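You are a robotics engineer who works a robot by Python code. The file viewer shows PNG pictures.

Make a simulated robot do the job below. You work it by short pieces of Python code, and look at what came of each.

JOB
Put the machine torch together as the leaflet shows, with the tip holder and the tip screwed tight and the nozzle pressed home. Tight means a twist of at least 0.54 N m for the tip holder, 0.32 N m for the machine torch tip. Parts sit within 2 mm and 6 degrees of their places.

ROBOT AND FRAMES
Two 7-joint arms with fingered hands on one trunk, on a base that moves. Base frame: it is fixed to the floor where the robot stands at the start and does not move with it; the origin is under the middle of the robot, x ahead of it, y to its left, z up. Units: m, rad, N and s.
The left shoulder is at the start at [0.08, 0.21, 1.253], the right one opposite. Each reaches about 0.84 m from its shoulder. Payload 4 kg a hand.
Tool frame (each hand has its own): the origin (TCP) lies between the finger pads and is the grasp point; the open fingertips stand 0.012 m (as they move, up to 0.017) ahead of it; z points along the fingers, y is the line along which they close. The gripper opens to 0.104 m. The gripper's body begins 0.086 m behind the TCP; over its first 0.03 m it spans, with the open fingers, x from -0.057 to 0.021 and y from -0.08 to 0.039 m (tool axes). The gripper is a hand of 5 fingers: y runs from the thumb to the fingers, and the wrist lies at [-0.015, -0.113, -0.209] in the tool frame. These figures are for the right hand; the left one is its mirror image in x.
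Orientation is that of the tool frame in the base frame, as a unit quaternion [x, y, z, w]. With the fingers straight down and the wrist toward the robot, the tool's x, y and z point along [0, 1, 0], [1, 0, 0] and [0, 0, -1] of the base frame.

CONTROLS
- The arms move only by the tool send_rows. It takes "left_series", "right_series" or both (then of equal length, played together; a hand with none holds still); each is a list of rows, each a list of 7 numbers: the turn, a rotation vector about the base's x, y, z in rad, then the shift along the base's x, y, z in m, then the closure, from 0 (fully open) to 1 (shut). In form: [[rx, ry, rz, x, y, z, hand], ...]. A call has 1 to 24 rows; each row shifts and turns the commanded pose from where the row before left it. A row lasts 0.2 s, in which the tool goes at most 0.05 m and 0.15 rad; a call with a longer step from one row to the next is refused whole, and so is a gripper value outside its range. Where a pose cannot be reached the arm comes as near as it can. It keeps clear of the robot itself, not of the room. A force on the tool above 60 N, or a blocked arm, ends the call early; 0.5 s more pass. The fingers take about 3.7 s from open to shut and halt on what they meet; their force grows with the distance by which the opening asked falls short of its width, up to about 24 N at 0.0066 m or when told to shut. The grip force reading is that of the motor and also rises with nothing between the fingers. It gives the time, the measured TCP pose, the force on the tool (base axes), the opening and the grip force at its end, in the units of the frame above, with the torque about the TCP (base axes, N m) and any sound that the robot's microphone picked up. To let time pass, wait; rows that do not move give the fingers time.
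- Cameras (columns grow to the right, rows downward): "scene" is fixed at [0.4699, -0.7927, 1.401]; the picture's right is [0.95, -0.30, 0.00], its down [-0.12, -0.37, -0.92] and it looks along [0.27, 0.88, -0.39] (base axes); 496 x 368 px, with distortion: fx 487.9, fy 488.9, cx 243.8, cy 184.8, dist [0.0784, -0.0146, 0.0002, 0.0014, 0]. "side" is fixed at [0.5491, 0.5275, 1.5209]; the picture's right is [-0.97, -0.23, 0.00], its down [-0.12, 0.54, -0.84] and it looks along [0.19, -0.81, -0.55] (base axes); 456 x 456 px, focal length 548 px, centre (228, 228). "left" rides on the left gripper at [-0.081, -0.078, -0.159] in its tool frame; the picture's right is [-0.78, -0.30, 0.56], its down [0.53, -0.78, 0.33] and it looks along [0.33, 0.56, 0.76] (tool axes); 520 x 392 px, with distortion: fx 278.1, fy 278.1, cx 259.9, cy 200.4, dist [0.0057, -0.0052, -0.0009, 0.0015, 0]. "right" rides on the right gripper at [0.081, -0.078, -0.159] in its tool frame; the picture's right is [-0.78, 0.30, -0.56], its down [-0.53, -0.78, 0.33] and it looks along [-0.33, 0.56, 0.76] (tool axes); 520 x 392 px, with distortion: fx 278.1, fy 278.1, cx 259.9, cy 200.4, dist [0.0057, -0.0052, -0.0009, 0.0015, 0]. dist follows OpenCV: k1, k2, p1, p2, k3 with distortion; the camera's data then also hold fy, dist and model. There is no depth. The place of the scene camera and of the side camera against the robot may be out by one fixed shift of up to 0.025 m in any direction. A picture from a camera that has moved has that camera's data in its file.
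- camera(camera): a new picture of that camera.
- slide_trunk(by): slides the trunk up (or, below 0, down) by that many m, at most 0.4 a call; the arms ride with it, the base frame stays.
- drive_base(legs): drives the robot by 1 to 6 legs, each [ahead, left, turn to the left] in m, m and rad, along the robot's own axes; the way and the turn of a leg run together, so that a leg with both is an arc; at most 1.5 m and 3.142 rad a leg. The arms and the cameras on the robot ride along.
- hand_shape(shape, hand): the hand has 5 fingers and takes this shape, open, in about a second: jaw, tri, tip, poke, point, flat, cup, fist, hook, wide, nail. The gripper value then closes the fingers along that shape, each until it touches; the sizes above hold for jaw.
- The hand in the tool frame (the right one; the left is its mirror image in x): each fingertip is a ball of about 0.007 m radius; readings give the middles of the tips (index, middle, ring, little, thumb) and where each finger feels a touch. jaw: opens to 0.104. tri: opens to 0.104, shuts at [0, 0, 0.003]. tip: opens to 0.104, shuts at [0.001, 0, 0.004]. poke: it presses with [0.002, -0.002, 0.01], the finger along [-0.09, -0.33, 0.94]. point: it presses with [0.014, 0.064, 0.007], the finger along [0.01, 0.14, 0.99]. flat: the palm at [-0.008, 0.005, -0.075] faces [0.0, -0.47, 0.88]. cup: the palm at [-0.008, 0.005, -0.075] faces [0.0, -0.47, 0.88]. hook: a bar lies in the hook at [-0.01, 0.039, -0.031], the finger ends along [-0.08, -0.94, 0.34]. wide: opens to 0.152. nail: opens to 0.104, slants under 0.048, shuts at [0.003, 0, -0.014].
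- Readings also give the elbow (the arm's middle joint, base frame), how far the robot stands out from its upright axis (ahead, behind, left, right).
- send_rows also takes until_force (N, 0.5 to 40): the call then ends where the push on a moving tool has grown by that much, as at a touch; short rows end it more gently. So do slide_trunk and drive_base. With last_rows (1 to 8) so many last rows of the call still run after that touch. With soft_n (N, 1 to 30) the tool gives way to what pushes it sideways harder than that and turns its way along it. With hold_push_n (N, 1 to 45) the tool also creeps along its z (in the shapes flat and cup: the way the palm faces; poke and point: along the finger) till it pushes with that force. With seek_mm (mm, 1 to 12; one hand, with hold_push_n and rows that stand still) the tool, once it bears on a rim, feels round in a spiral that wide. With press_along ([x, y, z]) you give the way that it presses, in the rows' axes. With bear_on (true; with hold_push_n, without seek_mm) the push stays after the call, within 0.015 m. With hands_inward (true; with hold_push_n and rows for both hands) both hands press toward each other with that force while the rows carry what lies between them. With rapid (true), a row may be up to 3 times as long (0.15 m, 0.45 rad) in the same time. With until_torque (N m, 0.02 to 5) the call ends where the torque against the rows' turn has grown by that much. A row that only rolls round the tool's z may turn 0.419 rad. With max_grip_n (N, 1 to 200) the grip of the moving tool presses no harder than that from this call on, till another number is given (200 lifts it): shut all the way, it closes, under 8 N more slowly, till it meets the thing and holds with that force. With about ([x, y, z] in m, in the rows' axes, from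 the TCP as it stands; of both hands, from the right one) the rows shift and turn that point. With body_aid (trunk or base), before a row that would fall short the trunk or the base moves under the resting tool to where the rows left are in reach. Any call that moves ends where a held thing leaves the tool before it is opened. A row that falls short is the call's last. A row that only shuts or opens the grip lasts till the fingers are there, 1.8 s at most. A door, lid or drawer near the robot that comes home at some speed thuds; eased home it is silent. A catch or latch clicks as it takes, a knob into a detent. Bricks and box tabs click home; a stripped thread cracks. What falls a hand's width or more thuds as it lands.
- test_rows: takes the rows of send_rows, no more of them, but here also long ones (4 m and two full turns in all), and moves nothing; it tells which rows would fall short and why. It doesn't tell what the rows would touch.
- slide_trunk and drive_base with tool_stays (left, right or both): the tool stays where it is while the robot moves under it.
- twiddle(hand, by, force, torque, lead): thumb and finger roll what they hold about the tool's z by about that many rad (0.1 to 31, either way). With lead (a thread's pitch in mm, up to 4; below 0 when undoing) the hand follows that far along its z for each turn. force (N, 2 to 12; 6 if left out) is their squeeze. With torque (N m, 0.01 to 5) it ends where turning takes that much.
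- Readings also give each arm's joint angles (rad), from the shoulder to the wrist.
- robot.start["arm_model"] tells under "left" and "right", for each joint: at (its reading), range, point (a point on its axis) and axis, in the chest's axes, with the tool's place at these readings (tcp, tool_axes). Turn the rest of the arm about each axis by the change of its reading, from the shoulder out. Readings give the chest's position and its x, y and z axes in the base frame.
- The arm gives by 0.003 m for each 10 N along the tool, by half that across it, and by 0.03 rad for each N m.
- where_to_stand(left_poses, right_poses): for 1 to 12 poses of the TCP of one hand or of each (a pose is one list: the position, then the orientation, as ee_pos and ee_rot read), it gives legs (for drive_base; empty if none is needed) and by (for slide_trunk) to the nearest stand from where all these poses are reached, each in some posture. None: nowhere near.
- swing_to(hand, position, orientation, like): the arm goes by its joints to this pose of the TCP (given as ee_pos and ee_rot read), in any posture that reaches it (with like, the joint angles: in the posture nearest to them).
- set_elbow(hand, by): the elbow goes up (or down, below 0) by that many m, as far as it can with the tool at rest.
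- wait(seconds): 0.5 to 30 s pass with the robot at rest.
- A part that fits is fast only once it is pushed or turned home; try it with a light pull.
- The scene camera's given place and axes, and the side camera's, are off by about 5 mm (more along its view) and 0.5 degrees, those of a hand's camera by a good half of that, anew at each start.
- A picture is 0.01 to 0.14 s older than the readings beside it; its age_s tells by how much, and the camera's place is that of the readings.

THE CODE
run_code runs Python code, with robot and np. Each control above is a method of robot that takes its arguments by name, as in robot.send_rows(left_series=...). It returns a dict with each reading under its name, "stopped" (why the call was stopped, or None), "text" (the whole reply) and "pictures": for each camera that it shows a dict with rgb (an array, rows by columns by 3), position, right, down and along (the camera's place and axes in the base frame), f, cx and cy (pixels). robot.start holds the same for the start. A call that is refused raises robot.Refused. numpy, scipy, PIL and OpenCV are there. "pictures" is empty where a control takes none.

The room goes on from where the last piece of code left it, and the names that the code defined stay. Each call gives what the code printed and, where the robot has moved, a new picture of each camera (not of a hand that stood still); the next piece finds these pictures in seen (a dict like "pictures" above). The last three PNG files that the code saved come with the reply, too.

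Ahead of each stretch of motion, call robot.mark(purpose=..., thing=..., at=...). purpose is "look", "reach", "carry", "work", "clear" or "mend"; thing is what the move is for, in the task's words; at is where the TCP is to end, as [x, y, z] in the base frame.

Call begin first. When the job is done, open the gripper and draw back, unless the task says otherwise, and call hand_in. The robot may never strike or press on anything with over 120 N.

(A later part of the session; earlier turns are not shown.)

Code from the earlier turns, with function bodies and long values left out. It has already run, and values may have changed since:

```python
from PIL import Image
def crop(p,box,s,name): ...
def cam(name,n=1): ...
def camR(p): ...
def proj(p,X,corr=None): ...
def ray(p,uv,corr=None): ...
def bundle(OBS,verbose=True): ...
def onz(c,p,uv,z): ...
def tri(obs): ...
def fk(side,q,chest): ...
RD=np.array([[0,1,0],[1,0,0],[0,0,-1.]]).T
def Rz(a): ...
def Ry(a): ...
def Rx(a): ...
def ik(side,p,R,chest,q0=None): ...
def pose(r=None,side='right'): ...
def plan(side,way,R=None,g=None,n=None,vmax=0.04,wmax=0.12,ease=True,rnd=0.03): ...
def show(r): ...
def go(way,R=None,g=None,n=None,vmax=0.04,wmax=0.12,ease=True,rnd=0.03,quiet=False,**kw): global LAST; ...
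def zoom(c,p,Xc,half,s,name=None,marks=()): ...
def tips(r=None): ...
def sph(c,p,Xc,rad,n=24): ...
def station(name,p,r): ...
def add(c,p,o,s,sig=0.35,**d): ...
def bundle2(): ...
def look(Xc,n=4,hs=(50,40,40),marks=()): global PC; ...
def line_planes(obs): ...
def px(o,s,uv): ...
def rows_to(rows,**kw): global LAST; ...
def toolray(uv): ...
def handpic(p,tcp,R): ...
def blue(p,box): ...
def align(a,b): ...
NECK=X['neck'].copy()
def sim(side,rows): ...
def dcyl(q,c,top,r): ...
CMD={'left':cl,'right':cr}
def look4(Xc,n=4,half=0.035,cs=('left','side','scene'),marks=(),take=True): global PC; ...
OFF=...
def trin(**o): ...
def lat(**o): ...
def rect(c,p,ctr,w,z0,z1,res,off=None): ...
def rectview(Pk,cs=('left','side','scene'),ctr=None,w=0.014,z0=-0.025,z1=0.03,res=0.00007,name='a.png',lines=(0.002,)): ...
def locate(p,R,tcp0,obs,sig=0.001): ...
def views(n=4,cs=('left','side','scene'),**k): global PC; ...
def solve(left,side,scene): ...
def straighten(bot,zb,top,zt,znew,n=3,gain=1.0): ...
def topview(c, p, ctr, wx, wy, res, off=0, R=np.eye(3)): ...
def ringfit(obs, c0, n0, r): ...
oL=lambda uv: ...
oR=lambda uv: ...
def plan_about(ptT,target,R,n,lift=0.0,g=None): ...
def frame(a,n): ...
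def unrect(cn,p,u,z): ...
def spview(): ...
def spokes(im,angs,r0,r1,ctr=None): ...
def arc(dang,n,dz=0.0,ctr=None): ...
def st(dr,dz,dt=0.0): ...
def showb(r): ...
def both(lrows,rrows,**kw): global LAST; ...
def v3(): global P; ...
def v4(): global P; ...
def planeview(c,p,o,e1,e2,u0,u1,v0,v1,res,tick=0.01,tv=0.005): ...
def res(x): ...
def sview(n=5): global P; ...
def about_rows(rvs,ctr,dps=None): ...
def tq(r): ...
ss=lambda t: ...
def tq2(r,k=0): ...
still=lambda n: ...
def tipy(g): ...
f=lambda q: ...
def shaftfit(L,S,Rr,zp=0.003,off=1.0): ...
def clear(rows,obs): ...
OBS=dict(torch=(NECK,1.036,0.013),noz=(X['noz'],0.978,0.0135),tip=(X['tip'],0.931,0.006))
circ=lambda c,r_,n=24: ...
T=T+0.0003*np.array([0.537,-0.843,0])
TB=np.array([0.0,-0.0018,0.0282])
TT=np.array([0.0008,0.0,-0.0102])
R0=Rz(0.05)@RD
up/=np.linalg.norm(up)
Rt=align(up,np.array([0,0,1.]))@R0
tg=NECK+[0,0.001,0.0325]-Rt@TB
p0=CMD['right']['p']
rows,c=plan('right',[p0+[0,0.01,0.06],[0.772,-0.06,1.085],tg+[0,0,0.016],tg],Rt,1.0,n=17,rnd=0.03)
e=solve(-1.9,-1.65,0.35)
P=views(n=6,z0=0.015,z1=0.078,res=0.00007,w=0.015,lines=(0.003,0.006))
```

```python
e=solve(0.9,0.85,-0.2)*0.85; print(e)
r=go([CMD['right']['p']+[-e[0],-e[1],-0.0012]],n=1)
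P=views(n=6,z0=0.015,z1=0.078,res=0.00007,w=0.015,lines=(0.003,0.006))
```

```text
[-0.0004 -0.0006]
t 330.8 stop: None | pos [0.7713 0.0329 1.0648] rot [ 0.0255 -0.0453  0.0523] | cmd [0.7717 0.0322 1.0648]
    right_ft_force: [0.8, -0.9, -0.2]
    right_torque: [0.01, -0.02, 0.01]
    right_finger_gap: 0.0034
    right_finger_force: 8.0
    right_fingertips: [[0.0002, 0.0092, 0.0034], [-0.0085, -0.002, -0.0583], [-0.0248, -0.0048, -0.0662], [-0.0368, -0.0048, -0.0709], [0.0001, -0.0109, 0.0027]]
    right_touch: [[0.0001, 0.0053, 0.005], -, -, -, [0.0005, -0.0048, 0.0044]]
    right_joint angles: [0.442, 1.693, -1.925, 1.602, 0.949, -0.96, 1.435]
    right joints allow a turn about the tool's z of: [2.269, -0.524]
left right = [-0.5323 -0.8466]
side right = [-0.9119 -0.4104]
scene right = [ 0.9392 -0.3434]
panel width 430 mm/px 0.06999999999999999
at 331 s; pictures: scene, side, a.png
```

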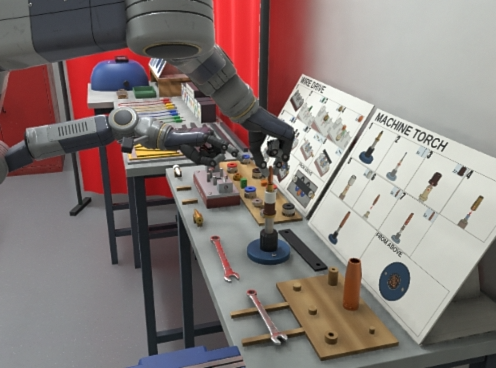

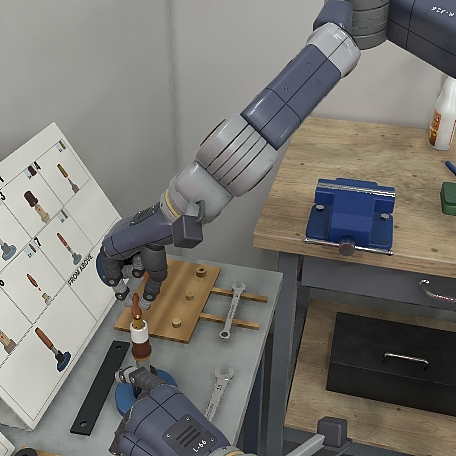

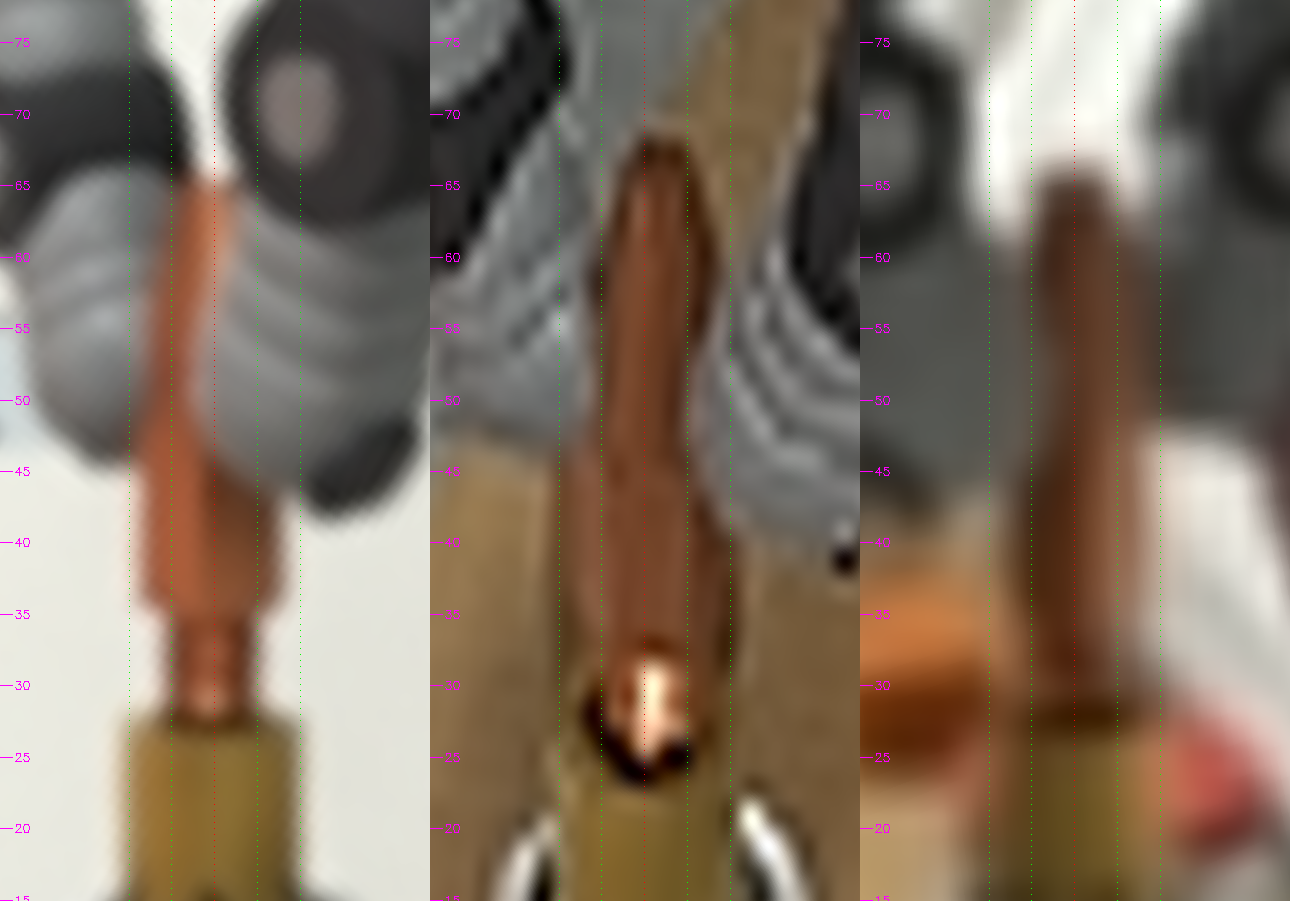

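```python
r=rows_to([st(0,-0.0008)]*10,until_force=2.0)
P=views(n=6,z0=0.015,z1=0.078,res=0.00007,w=0.015,lines=(0.003,0.006))
```

```text
t 331.9 stop: stopped in row 3 (right hand): the force on the tool changed by as much as was asked; the commanded pose now lies on the row's line, as far along as the tool got | pos [0.7719 0.0323 1.0622] rot [ 0.0255 -0.0453  0.0523] | cmd [0.7719 0.0323 1.0622]
    right_ft_force: [-1.2, -0.6, 0.3]
    right_torque: [-0.03, 0.01, 0.04]
    right_finger_gap: 0.0033
    right_finger_force: 8.0
    right_fingertips: [[0.0002, 0.0092, 0.0034], [-0.0085, -0.002, -0.0583], [-0.0248, -0.0048, -0.0662], [-0.0368, -0.0048, -0.0709], [0.0001, -0.0109, 0.0027]]
    right_touch: [[0.0004, 0.0041, 0.005], -, -, -, [-0.0002, -0.0053, 0.0029]]
    right_joint angles: [0.44, 1.688, -1.927, 1.599, 0.946, -0.96, 1.436]
    right joints allow a turn about the tool's z of: [2.269, -0.524]
    stopped in row 3 (right hand): the force on the tool changed by as much as was asked; the commanded pose now lies on the row's line, as far along as the tool got
left right = [-0.5323 -0.8466]
side right = [-0.9119 -0.4104]
scene right = [ 0.9392 -0.3434]
panel width 430 mm/px 0.06999999999999999
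at 332 s; pictures: scene, side, a.png
```

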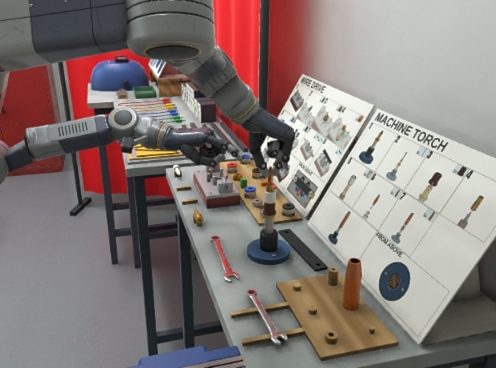

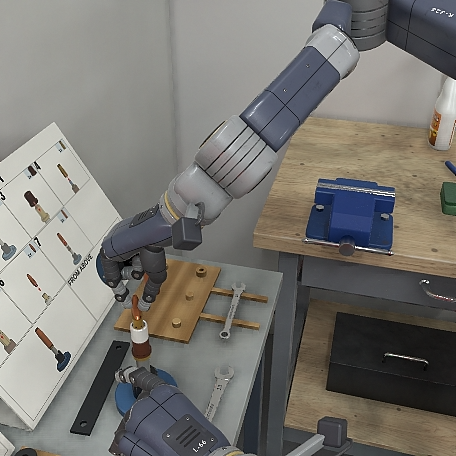

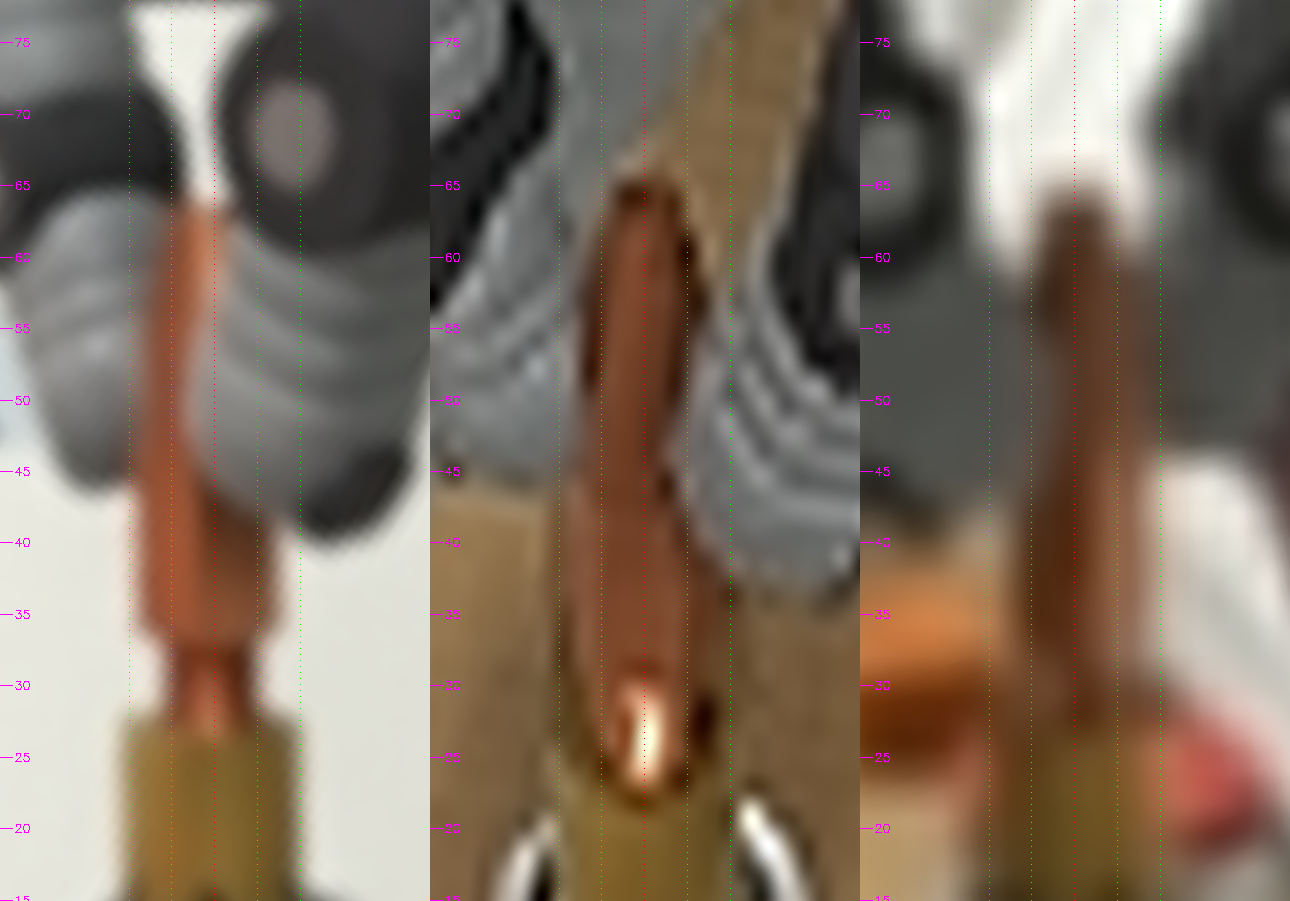

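```python
rows=[[0,0,0,-0.0002,-0.0002,-0.0005,1]]+[st(0,-0.0005)]*2+still(3)
r=rows_to(rows,until_force=4.0)
P=views(n=6,z0=0.015,z1=0.078,res=0.00007,w=0.015,lines=(0.003,0.006))
```

```text
t 333.2 stop: None | pos [0.7718 0.0324 1.0619] rot [ 0.0269 -0.0467  0.0523] | cmd [0.7717 0.0321 1.0607]
    right_ft_force: [0.3, -0.9, 0.3]
    right_mean force: [0.78, -0.63, 1.24]
    right_torque: [-0.01, -0.01, 0.02]
    right_finger_gap: 0.0036
    right_finger_force: 8.2
    right_fingertips: [[0.0002, 0.0092, 0.0034], [-0.0085, -0.002, -0.0583], [-0.0248, -0.0048, -0.0662], [-0.0368, -0.0048, -0.0709], [0.0001, -0.0109, 0.0027]]
    right_touch: [[0.0012, 0.0059, 0.0043], -, -, -, [0.0005, -0.0055, 0.0034]]
    right_joint angles: [0.44, 1.686, -1.927, 1.599, 0.942, -0.96, 1.436]
    right joints allow a turn about the tool's z of: [2.269, -0.524]
left right = [-0.5323 -0.8466]
side right = [-0.9119 -0.4104]
scene right = [ 0.9392 -0.3434]
panel width 430 mm/px 0.06999999999999999
at 333 s; pictures: scene, side, a.png
```

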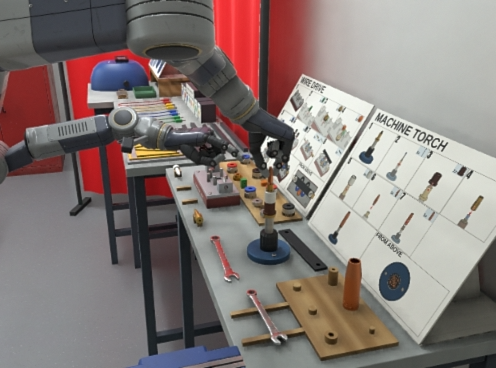

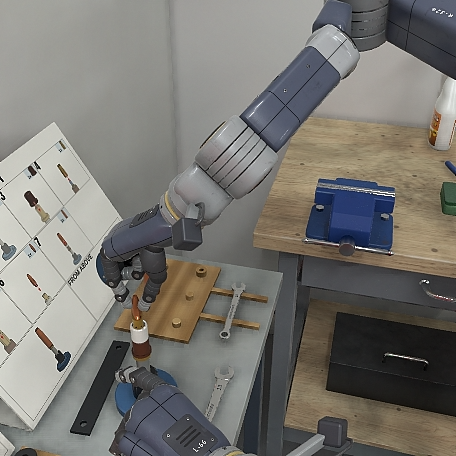

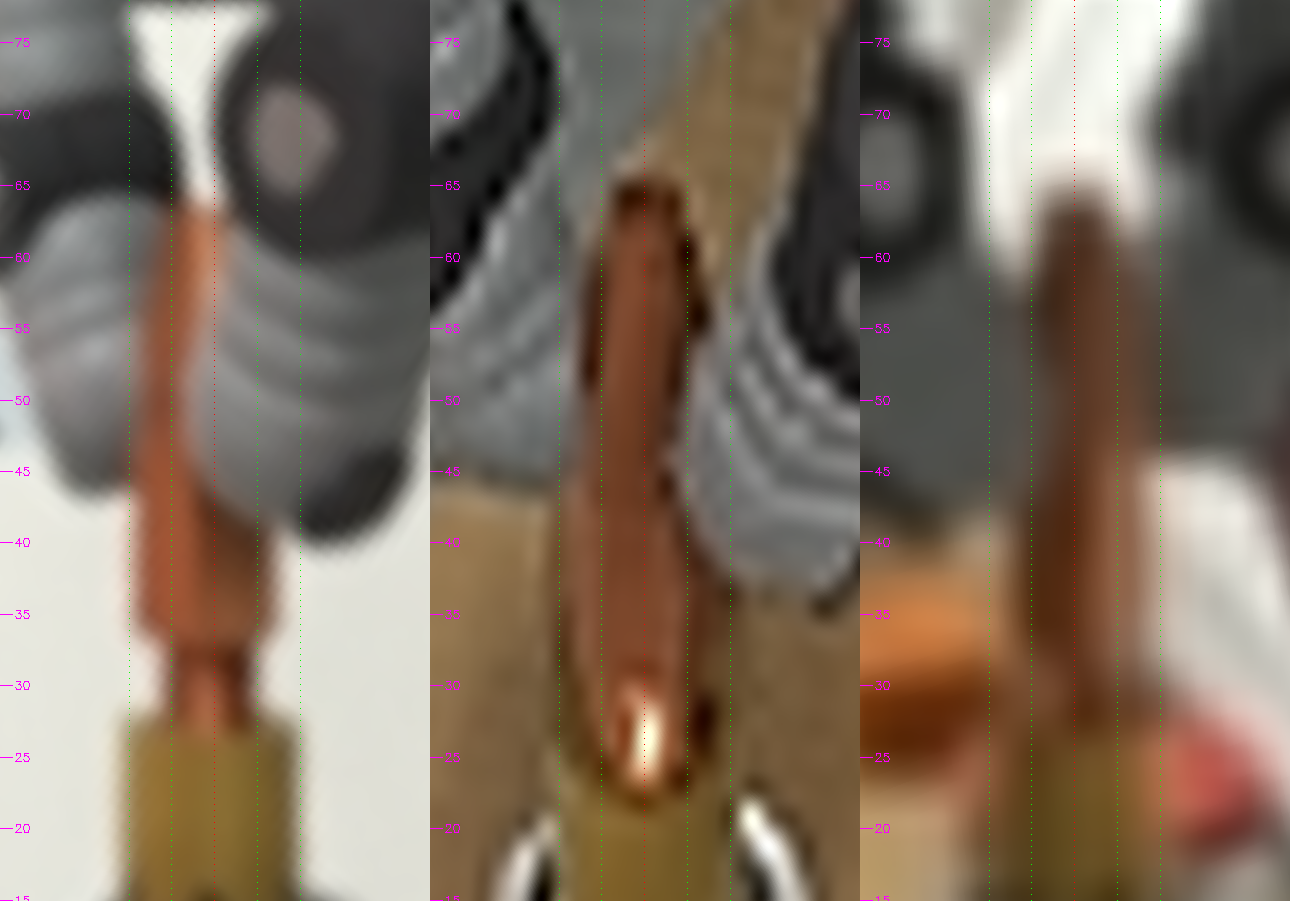

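```python
n=10; u=np.diff(ss(np.linspace(0,1,n+1)))
rows=about_rows([[0,0,-1.3*k] for k in u],NECK+[0.0003,0.0001,0],[[-0.0002,-0.0003,-0.0006]]+[[0,0,-0.0003*k] for k in u[1:]])
print(robot.test_rows(right_series=[[float(v) for v in x] for x in rows])['text'][:100], np.max(1.3*u))
if np.max(1.3*u)>0.15:
    n=14; u=np.diff(ss(np.linspace(0,1,n+1)))
    rows=about_rows([[0,0,-1.3*k] for k in u],CMD['right']['p']+CMD['right']['R']@[0.0004,-0.0004,0.004],[[-0.0003,-0.0003,-0.0006]]+[[0,0,-0.0003*k] for k in u[1:]])
robot.mark(purpose='work',thing='machine torch tip',at=[float(v) for v in CMD['right']['p']-[0,0,0.006]])
r=rows_to(rows+still(2))
P=views(n=6,z0=0.015,z1=0.078,res=0.00007,w=0.015,lines=(0.003,0.006))
crop(P['right'],(190,200,310,300),8,'b.png')
```

```text
every row is in reach
right fingertips at the last pose, as now bent (base frame): [[0.775, 0.025, 1 0.19240000000000018
t 336.5 stop: None | pos [0.7711 0.0324 1.0616] rot [-0.0106 -0.0589 -1.2471] | cmd [0.7708 0.0319 1.0598]
    right_ft_force: [0.9, 0.3, 2.0]
    right_mean force: [0.43, 0.12, 2.7]
    right_torque: [-0.04, 0.0, 0.0]
    right_finger_gap: 0.0046
    right_finger_force: 7.7
    right_fingertips: [[0.0002, 0.0092, 0.0034], [-0.0085, -0.002, -0.0583], [-0.0248, -0.0048, -0.0662], [-0.0368, -0.0048, -0.0709], [0.0009, -0.011, 0.0024]]
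    right_touch: [[0.0009, 0.0042, 0.0052], -, -, -, [0.0014, -0.0044, 0.0034]]
    right_joint angles: [-0.031, 1.557, -1.819, 1.03, 1.157, -1.806, 2.304]
    right joints allow a turn about the tool's z of: [0.873, -1.92]
left right = [-0.5323 -0.8466]
side right = [-0.9119 -0.4104]
scene right = [ 0.9392 -0.3434]
panel width 430 mm/px 0.06999999999999999
at 337 s; pictures: scene, right, side, a.png, b.png
```

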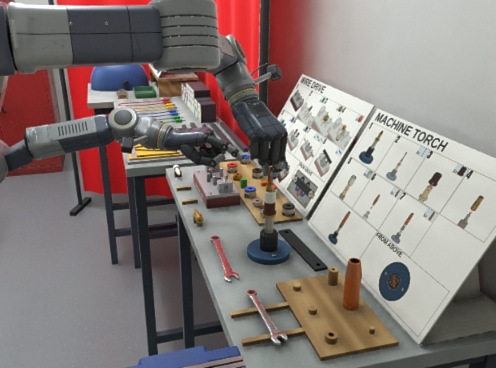

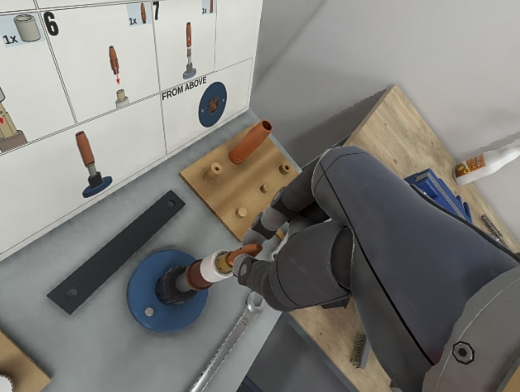

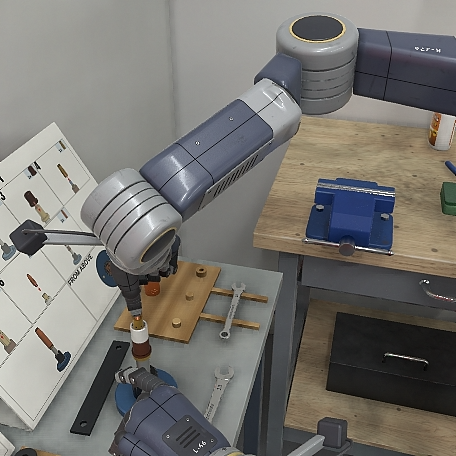

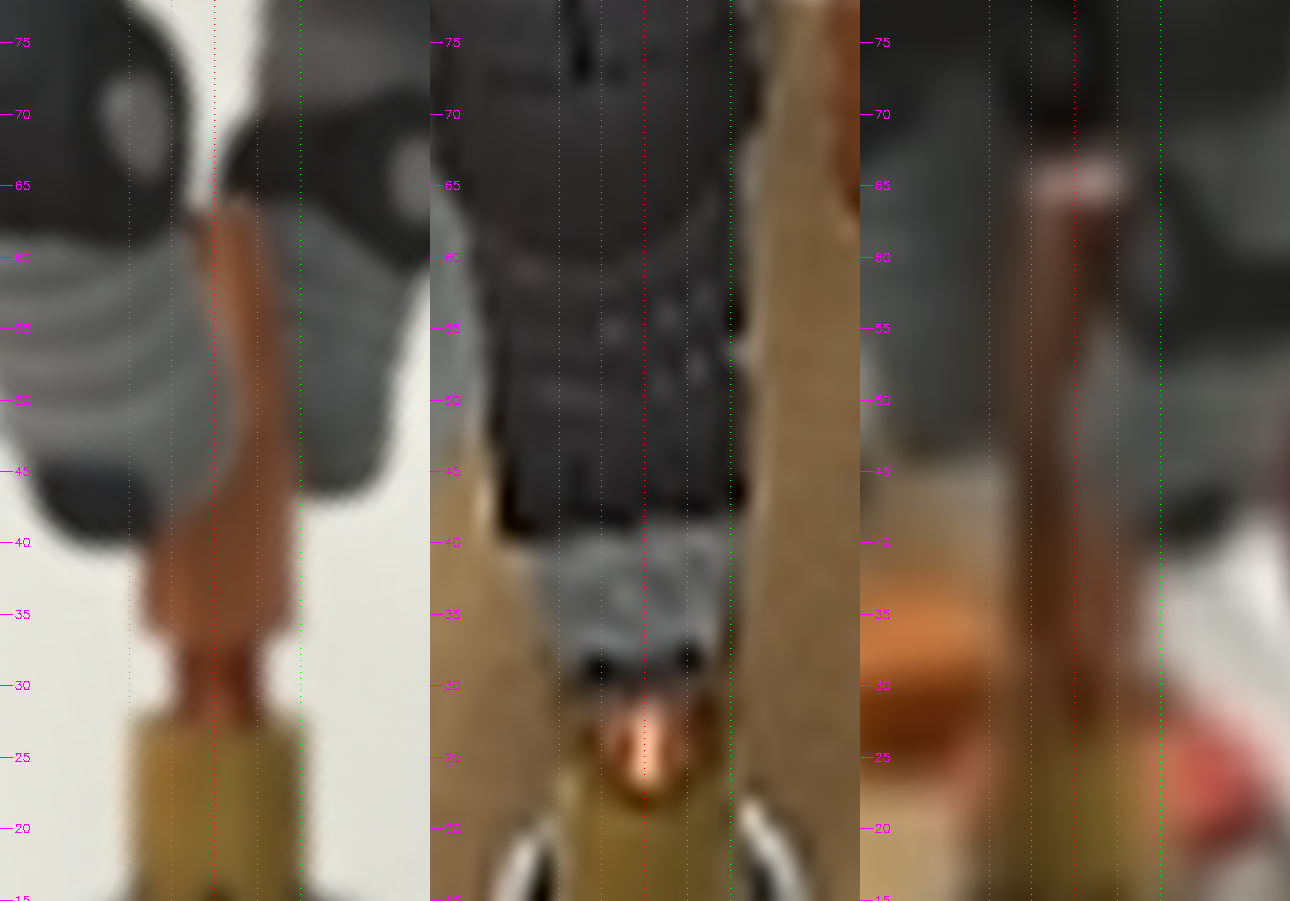

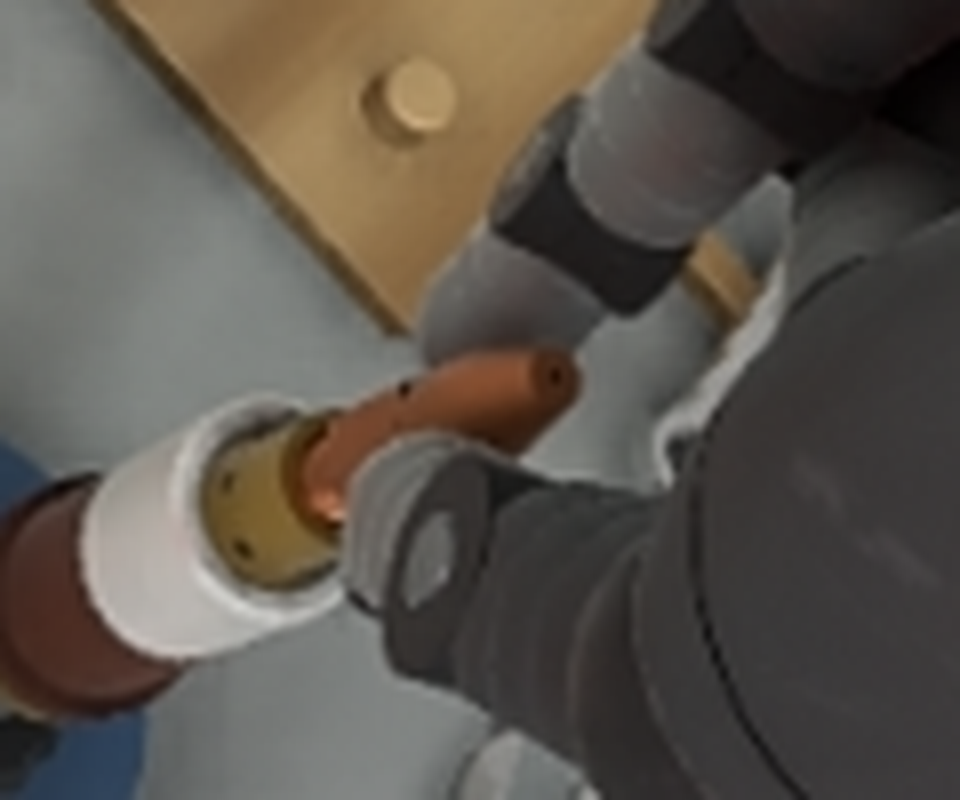

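```python
PA=P
r=rows_to([st(0,0.002)]*2+still(3))
P=views(n=6,z0=0.015,z1=0.078,res=0.00007,w=0.015,lines=(0.003,0.006))
a=rect('left',PA['left'],NECK,0.012,0.02,0.07,0.00006,OFF['left'])[0]; b=rect('left',P['left'],NECK,0.012,0.02,0.07,0.00006,OFF['left'])[0]
Image.fromarray(np.hstack([a,b])).save('a.png')
```

```text
t 337.6 stop: None | pos [0.7699 0.0323 1.0626] rot [-0.0106 -0.0589 -1.2448] | cmd [0.7708 0.0319 1.0638]
    right_ft_force: [0.1, 0.5, -4.8]
    right_mean force: [-0.08, 0.36, -4.16]
    right_torque: [-0.02, 0.0, 0.01]
    right_finger_gap: 0.0045
    right_finger_force: 8.6
    right_fingertips: [[0.0002, 0.0092, 0.0034], [-0.0085, -0.002, -0.0583], [-0.0248, -0.0048, -0.0662], [-0.0368, -0.0048, -0.0709], [0.0009, -0.011, 0.0024]]
    right_touch: [[0.0009, 0.0037, 0.0034], -, -, -, [0.0011, -0.0049, 0.0035]]
    right_joint angles: [-0.03, 1.559, -1.817, 1.035, 1.157, -1.81, 2.302]
    right joints allow a turn about the tool's z of: [0.873, -3.84]
left right = [-0.5323 -0.8466]
side right = [-0.9119 -0.4104]
scene right = [ 0.9392 -0.3434]
panel width 430 mm/px 0.06999999999999999
at 338 s; pictures: scene, side, a.png
```

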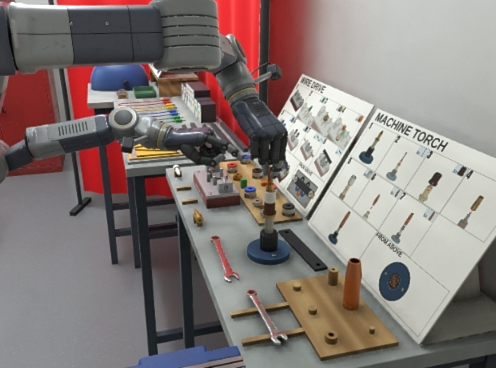

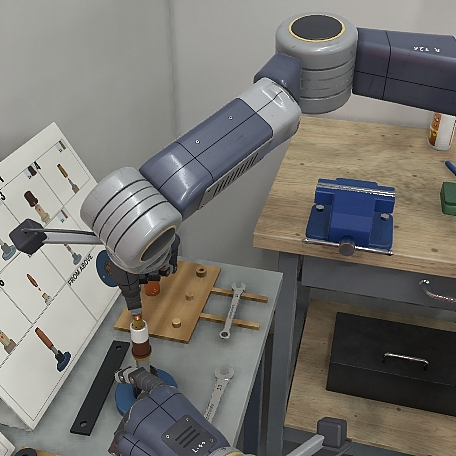

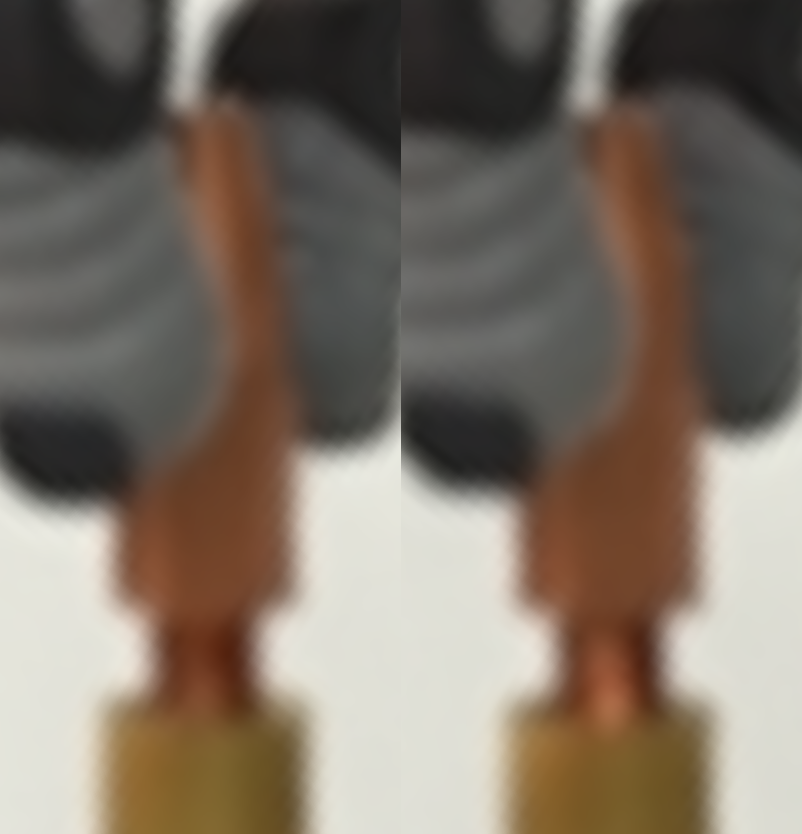

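```python
r=rows_to([st(0,-0.0015)])
LAST=r=robot.twiddle(hand='right',by=14,force=6,lead=1.1); CMD['right']['p']=pose()[0]; show(r)
P=views(n=6,z0=0.015,z1=0.078,res=0.00007,w=0.015,lines=(0.003,0.006))
crop(P['right'],(190,200,310,300),8,'b.png')
```

```text
t 338.1 stop: None | pos [0.77   0.0322 1.0622] rot [-0.0106 -0.0589 -1.2448] | cmd [0.7708 0.0319 1.0623]
    right_ft_force: [0.1, 0.6, -2.1]
    right_torque: [-0.02, -0.03, 0.04]
    right_finger_gap: 0.0046
    right_finger_force: 7.8
    right_fingertips: [[0.0002, 0.0092, 0.0034], [-0.0085, -0.002, -0.0583], [-0.0248, -0.0048, -0.0662], [-0.0368, -0.0048, -0.0709], [0.0009, -0.011, 0.0024]]
    right_touch: [[0.0017, 0.004, 0.004], -, -, -, [0.0014, -0.0056, 0.003]]
    right_joint angles: [-0.03, 1.557, -1.817, 1.035, 1.155, -1.81, 2.302]
    right joints allow a turn about the tool's z of: [0.873, -1.92]
t 368.3 stop: None | pos [0.7699 0.0328 1.0607] rot [-0.0106 -0.0589 -1.2448] | cmd [0.7699 0.0328 1.0607]
    right_ft_force: [0.0, 0.0, 0.2]
    right_torque: [-0.03, 0.01, 0.02]
    right_finger_gap: 0.0123
    right_finger_force: 0.1
    right_fingertips: [[0.0042, 0.013, 0.0035], [-0.0081, -0.0028, -0.0514], [-0.0249, -0.0059, -0.0587], [-0.0378, -0.0062, -0.0654], [-0.0018, -0.0153, 0.0032]]
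    right_joint angles: [-0.031, 1.553, -1.817, 1.03, 1.154, -1.806, 2.302]
    fingers rolled: 14.05
    strokes: 15
left right = [-0.5323 -0.8466]
side right = [-0.9119 -0.4104]
scene right = [ 0.9392 -0.3434]
panel width 430 mm/px 0.06999999999999999
at 368 s; pictures: scene, right, side, a.png, b.png
```

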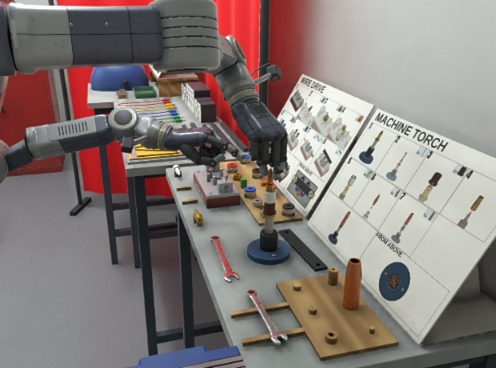

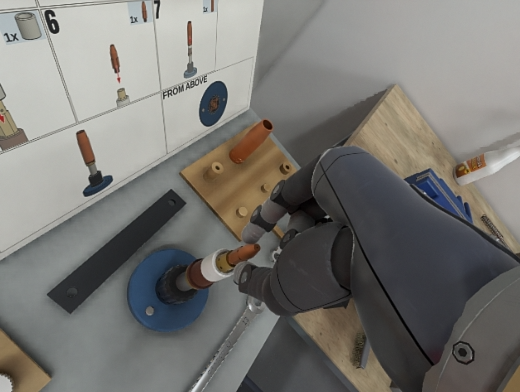

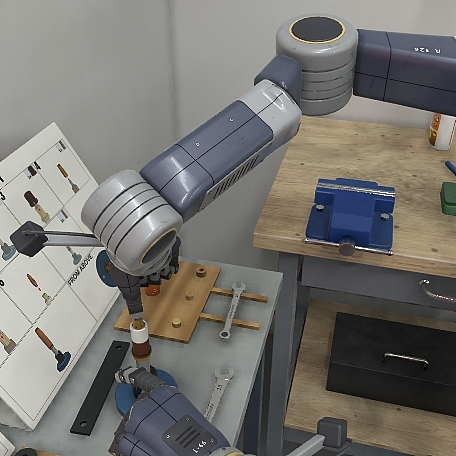

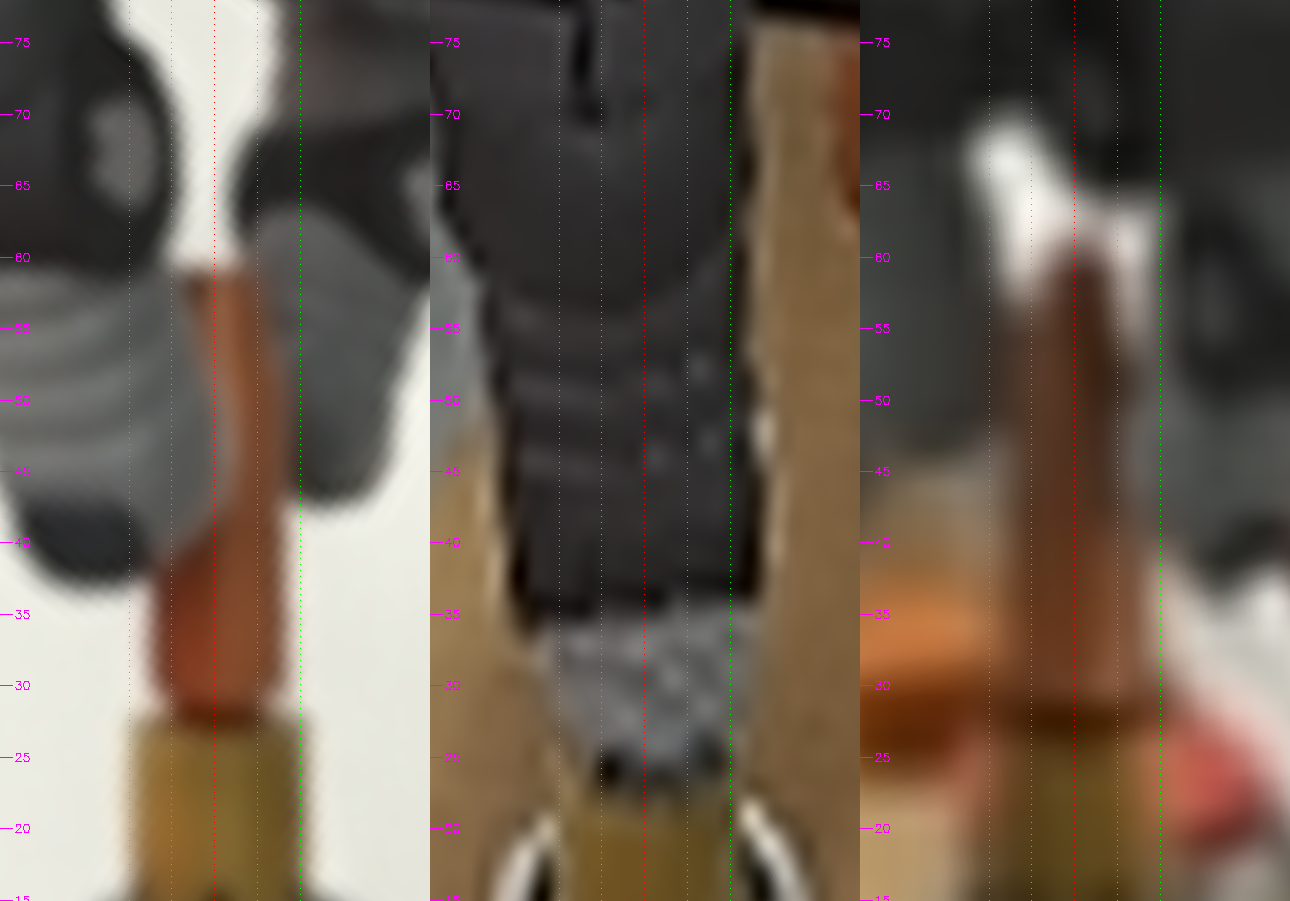

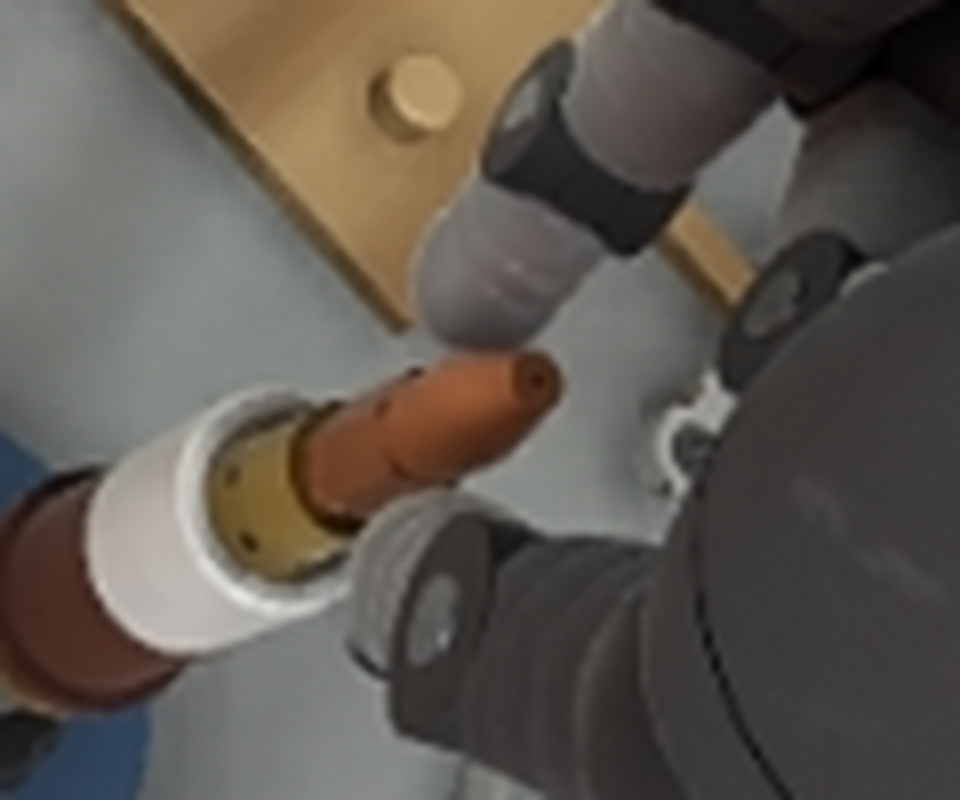

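```python
PA=P
LAST=r=robot.twiddle(hand='right',by=5.5,force=7,lead=1.9); CMD['right']['p']=pose()[0]; show(r)
P=views(n=6,z0=0.015,z1=0.078,res=0.00007,w=0.015,lines=(0.003,0.006))
crop(P['right'],(190,200,310,300),8,'b.png')
```

```text
t 384.9 stop: None | pos [0.7705 0.0323 1.06  ] rot [-0.0106 -0.0589 -1.2448] | cmd [0.7705 0.0323 1.06  ]
    right_ft_force: [-0.3, 0.0, 0.3]
    right_mean force: [-0.75, 0.02, 0.04]
    right_torque: [-0.02, -0.02, -0.01]
    right_finger_gap: 0.017
    right_finger_force: 0.0
    right_fingertips: [[0.0036, 0.0141, 0.0044], [-0.0079, -0.0037, -0.0518], [-0.024, -0.0066, -0.0583], [-0.0362, -0.0074, -0.0652], [-0.0034, -0.0141, 0.0031]]
    right_joint angles: [-0.031, 1.55, -1.817, 1.03, 1.152, -1.805, 2.302]
    fingers rolled: 5.603
    strokes: 7
left right = [-0.5323 -0.8466]
side right = [-0.9119 -0.4104]
scene right = [ 0.9392 -0.3434]
panel width 430 mm/px 0.06999999999999999
at 385 s; pictures: scene, right, side, a.png, b.png
```

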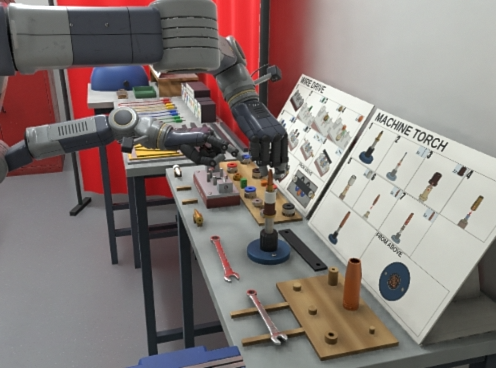

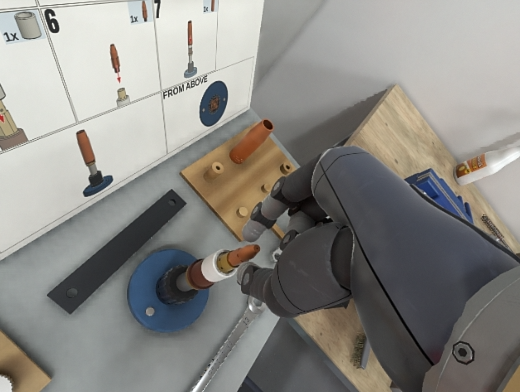

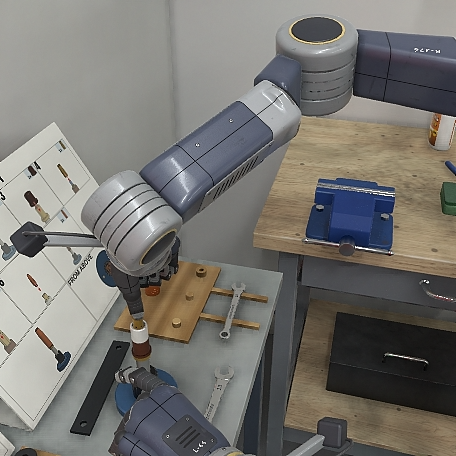

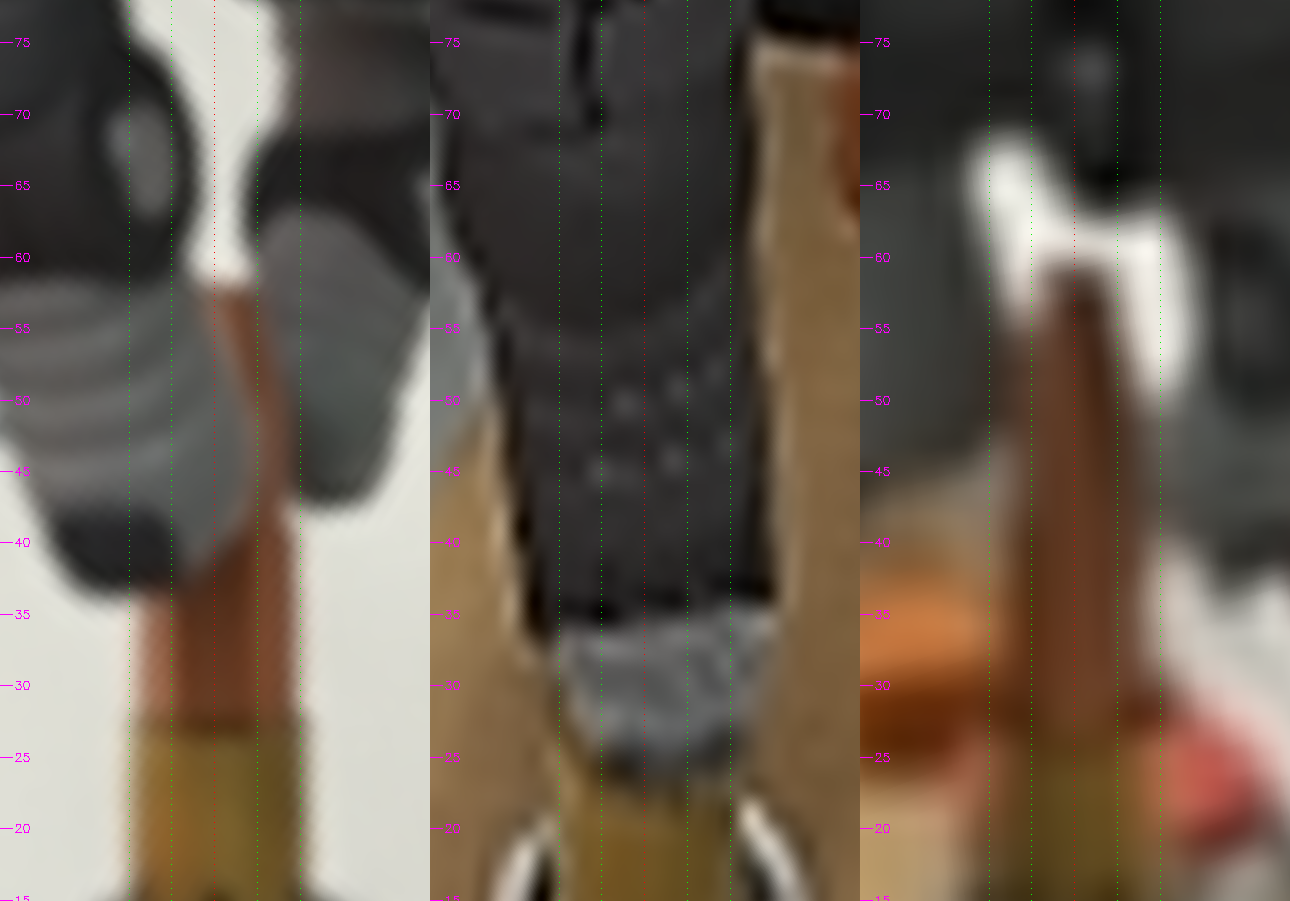

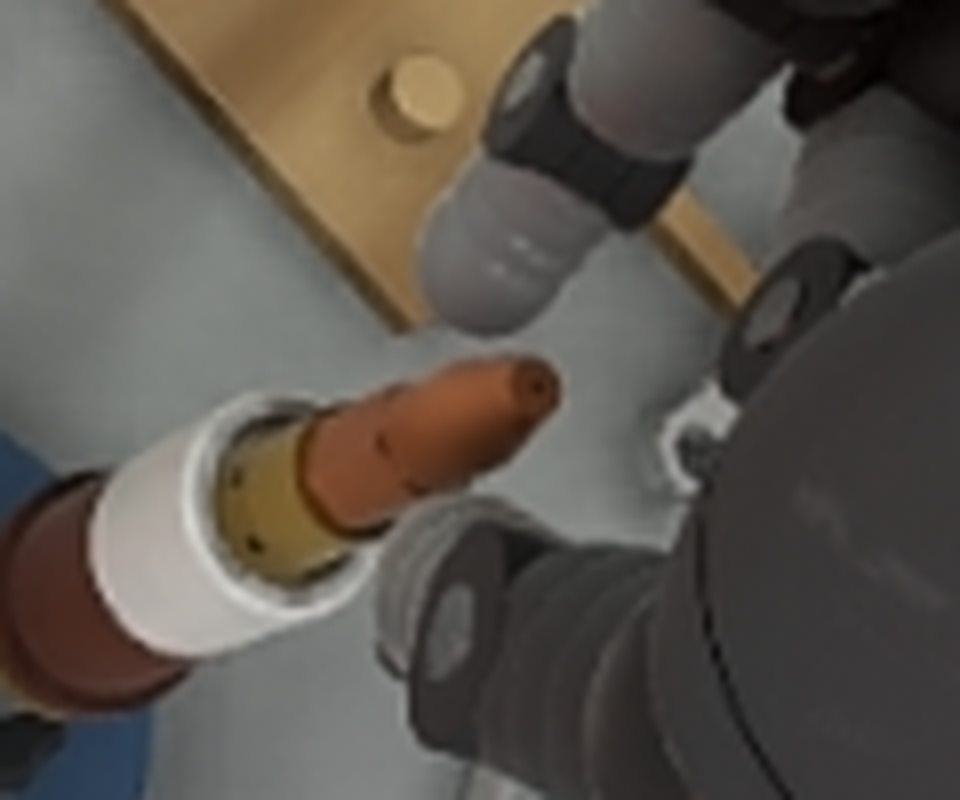

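```python
PA=P
LAST=r=robot.twiddle(hand='right',by=0.5,force=9); CMD['right']['p']=pose()[0]; show(r)
P=views(n=10,z0=0.015,z1=0.078,res=0.00007,w=0.015,lines=(0.003,0.006))
ims=[np.array(Image.fromarray(q['right']['rgb']).crop((212,235,267,280)).resize((770,630),Image.BICUBIC)) for q in(PA,P)]
Image.fromarray(np.hstack(ims)).save('b.png')
```

```text
t 392.1 stop: None | pos [0.7707 0.0324 1.0589] rot [-0.0106 -0.0589 -1.2448] | cmd [0.7707 0.0324 1.0589]
    right_ft_force: [1.0, 0.7, 0.2]
    right_mean force: [-0.29, 0.65, 0.19]
    right_torque: [-0.02, 0.01, 0.02]
    right_finger_gap: 0.0107
    right_finger_force: 0.0
    right_fingertips: [[0.0054, 0.0137, 0.0044], [-0.0092, -0.0024, -0.0512], [-0.0253, -0.0055, -0.0587], [-0.0375, -0.0075, -0.0648], [-0.0046, -0.0132, 0.0032]]
    right_joint angles: [-0.031, 1.55, -1.817, 1.03, 1.152, -1.805, 2.304]
    fingers rolled: 0.803
    strokes: 2
left right = [-0.5323 -0.8466]
side right = [-0.9119 -0.4104]
scene right = [ 0.9392 -0.3434]
panel width 430 mm/px 0.06999999999999999
at 392 s; pictures: scene, right, side, a.png, b.png
```

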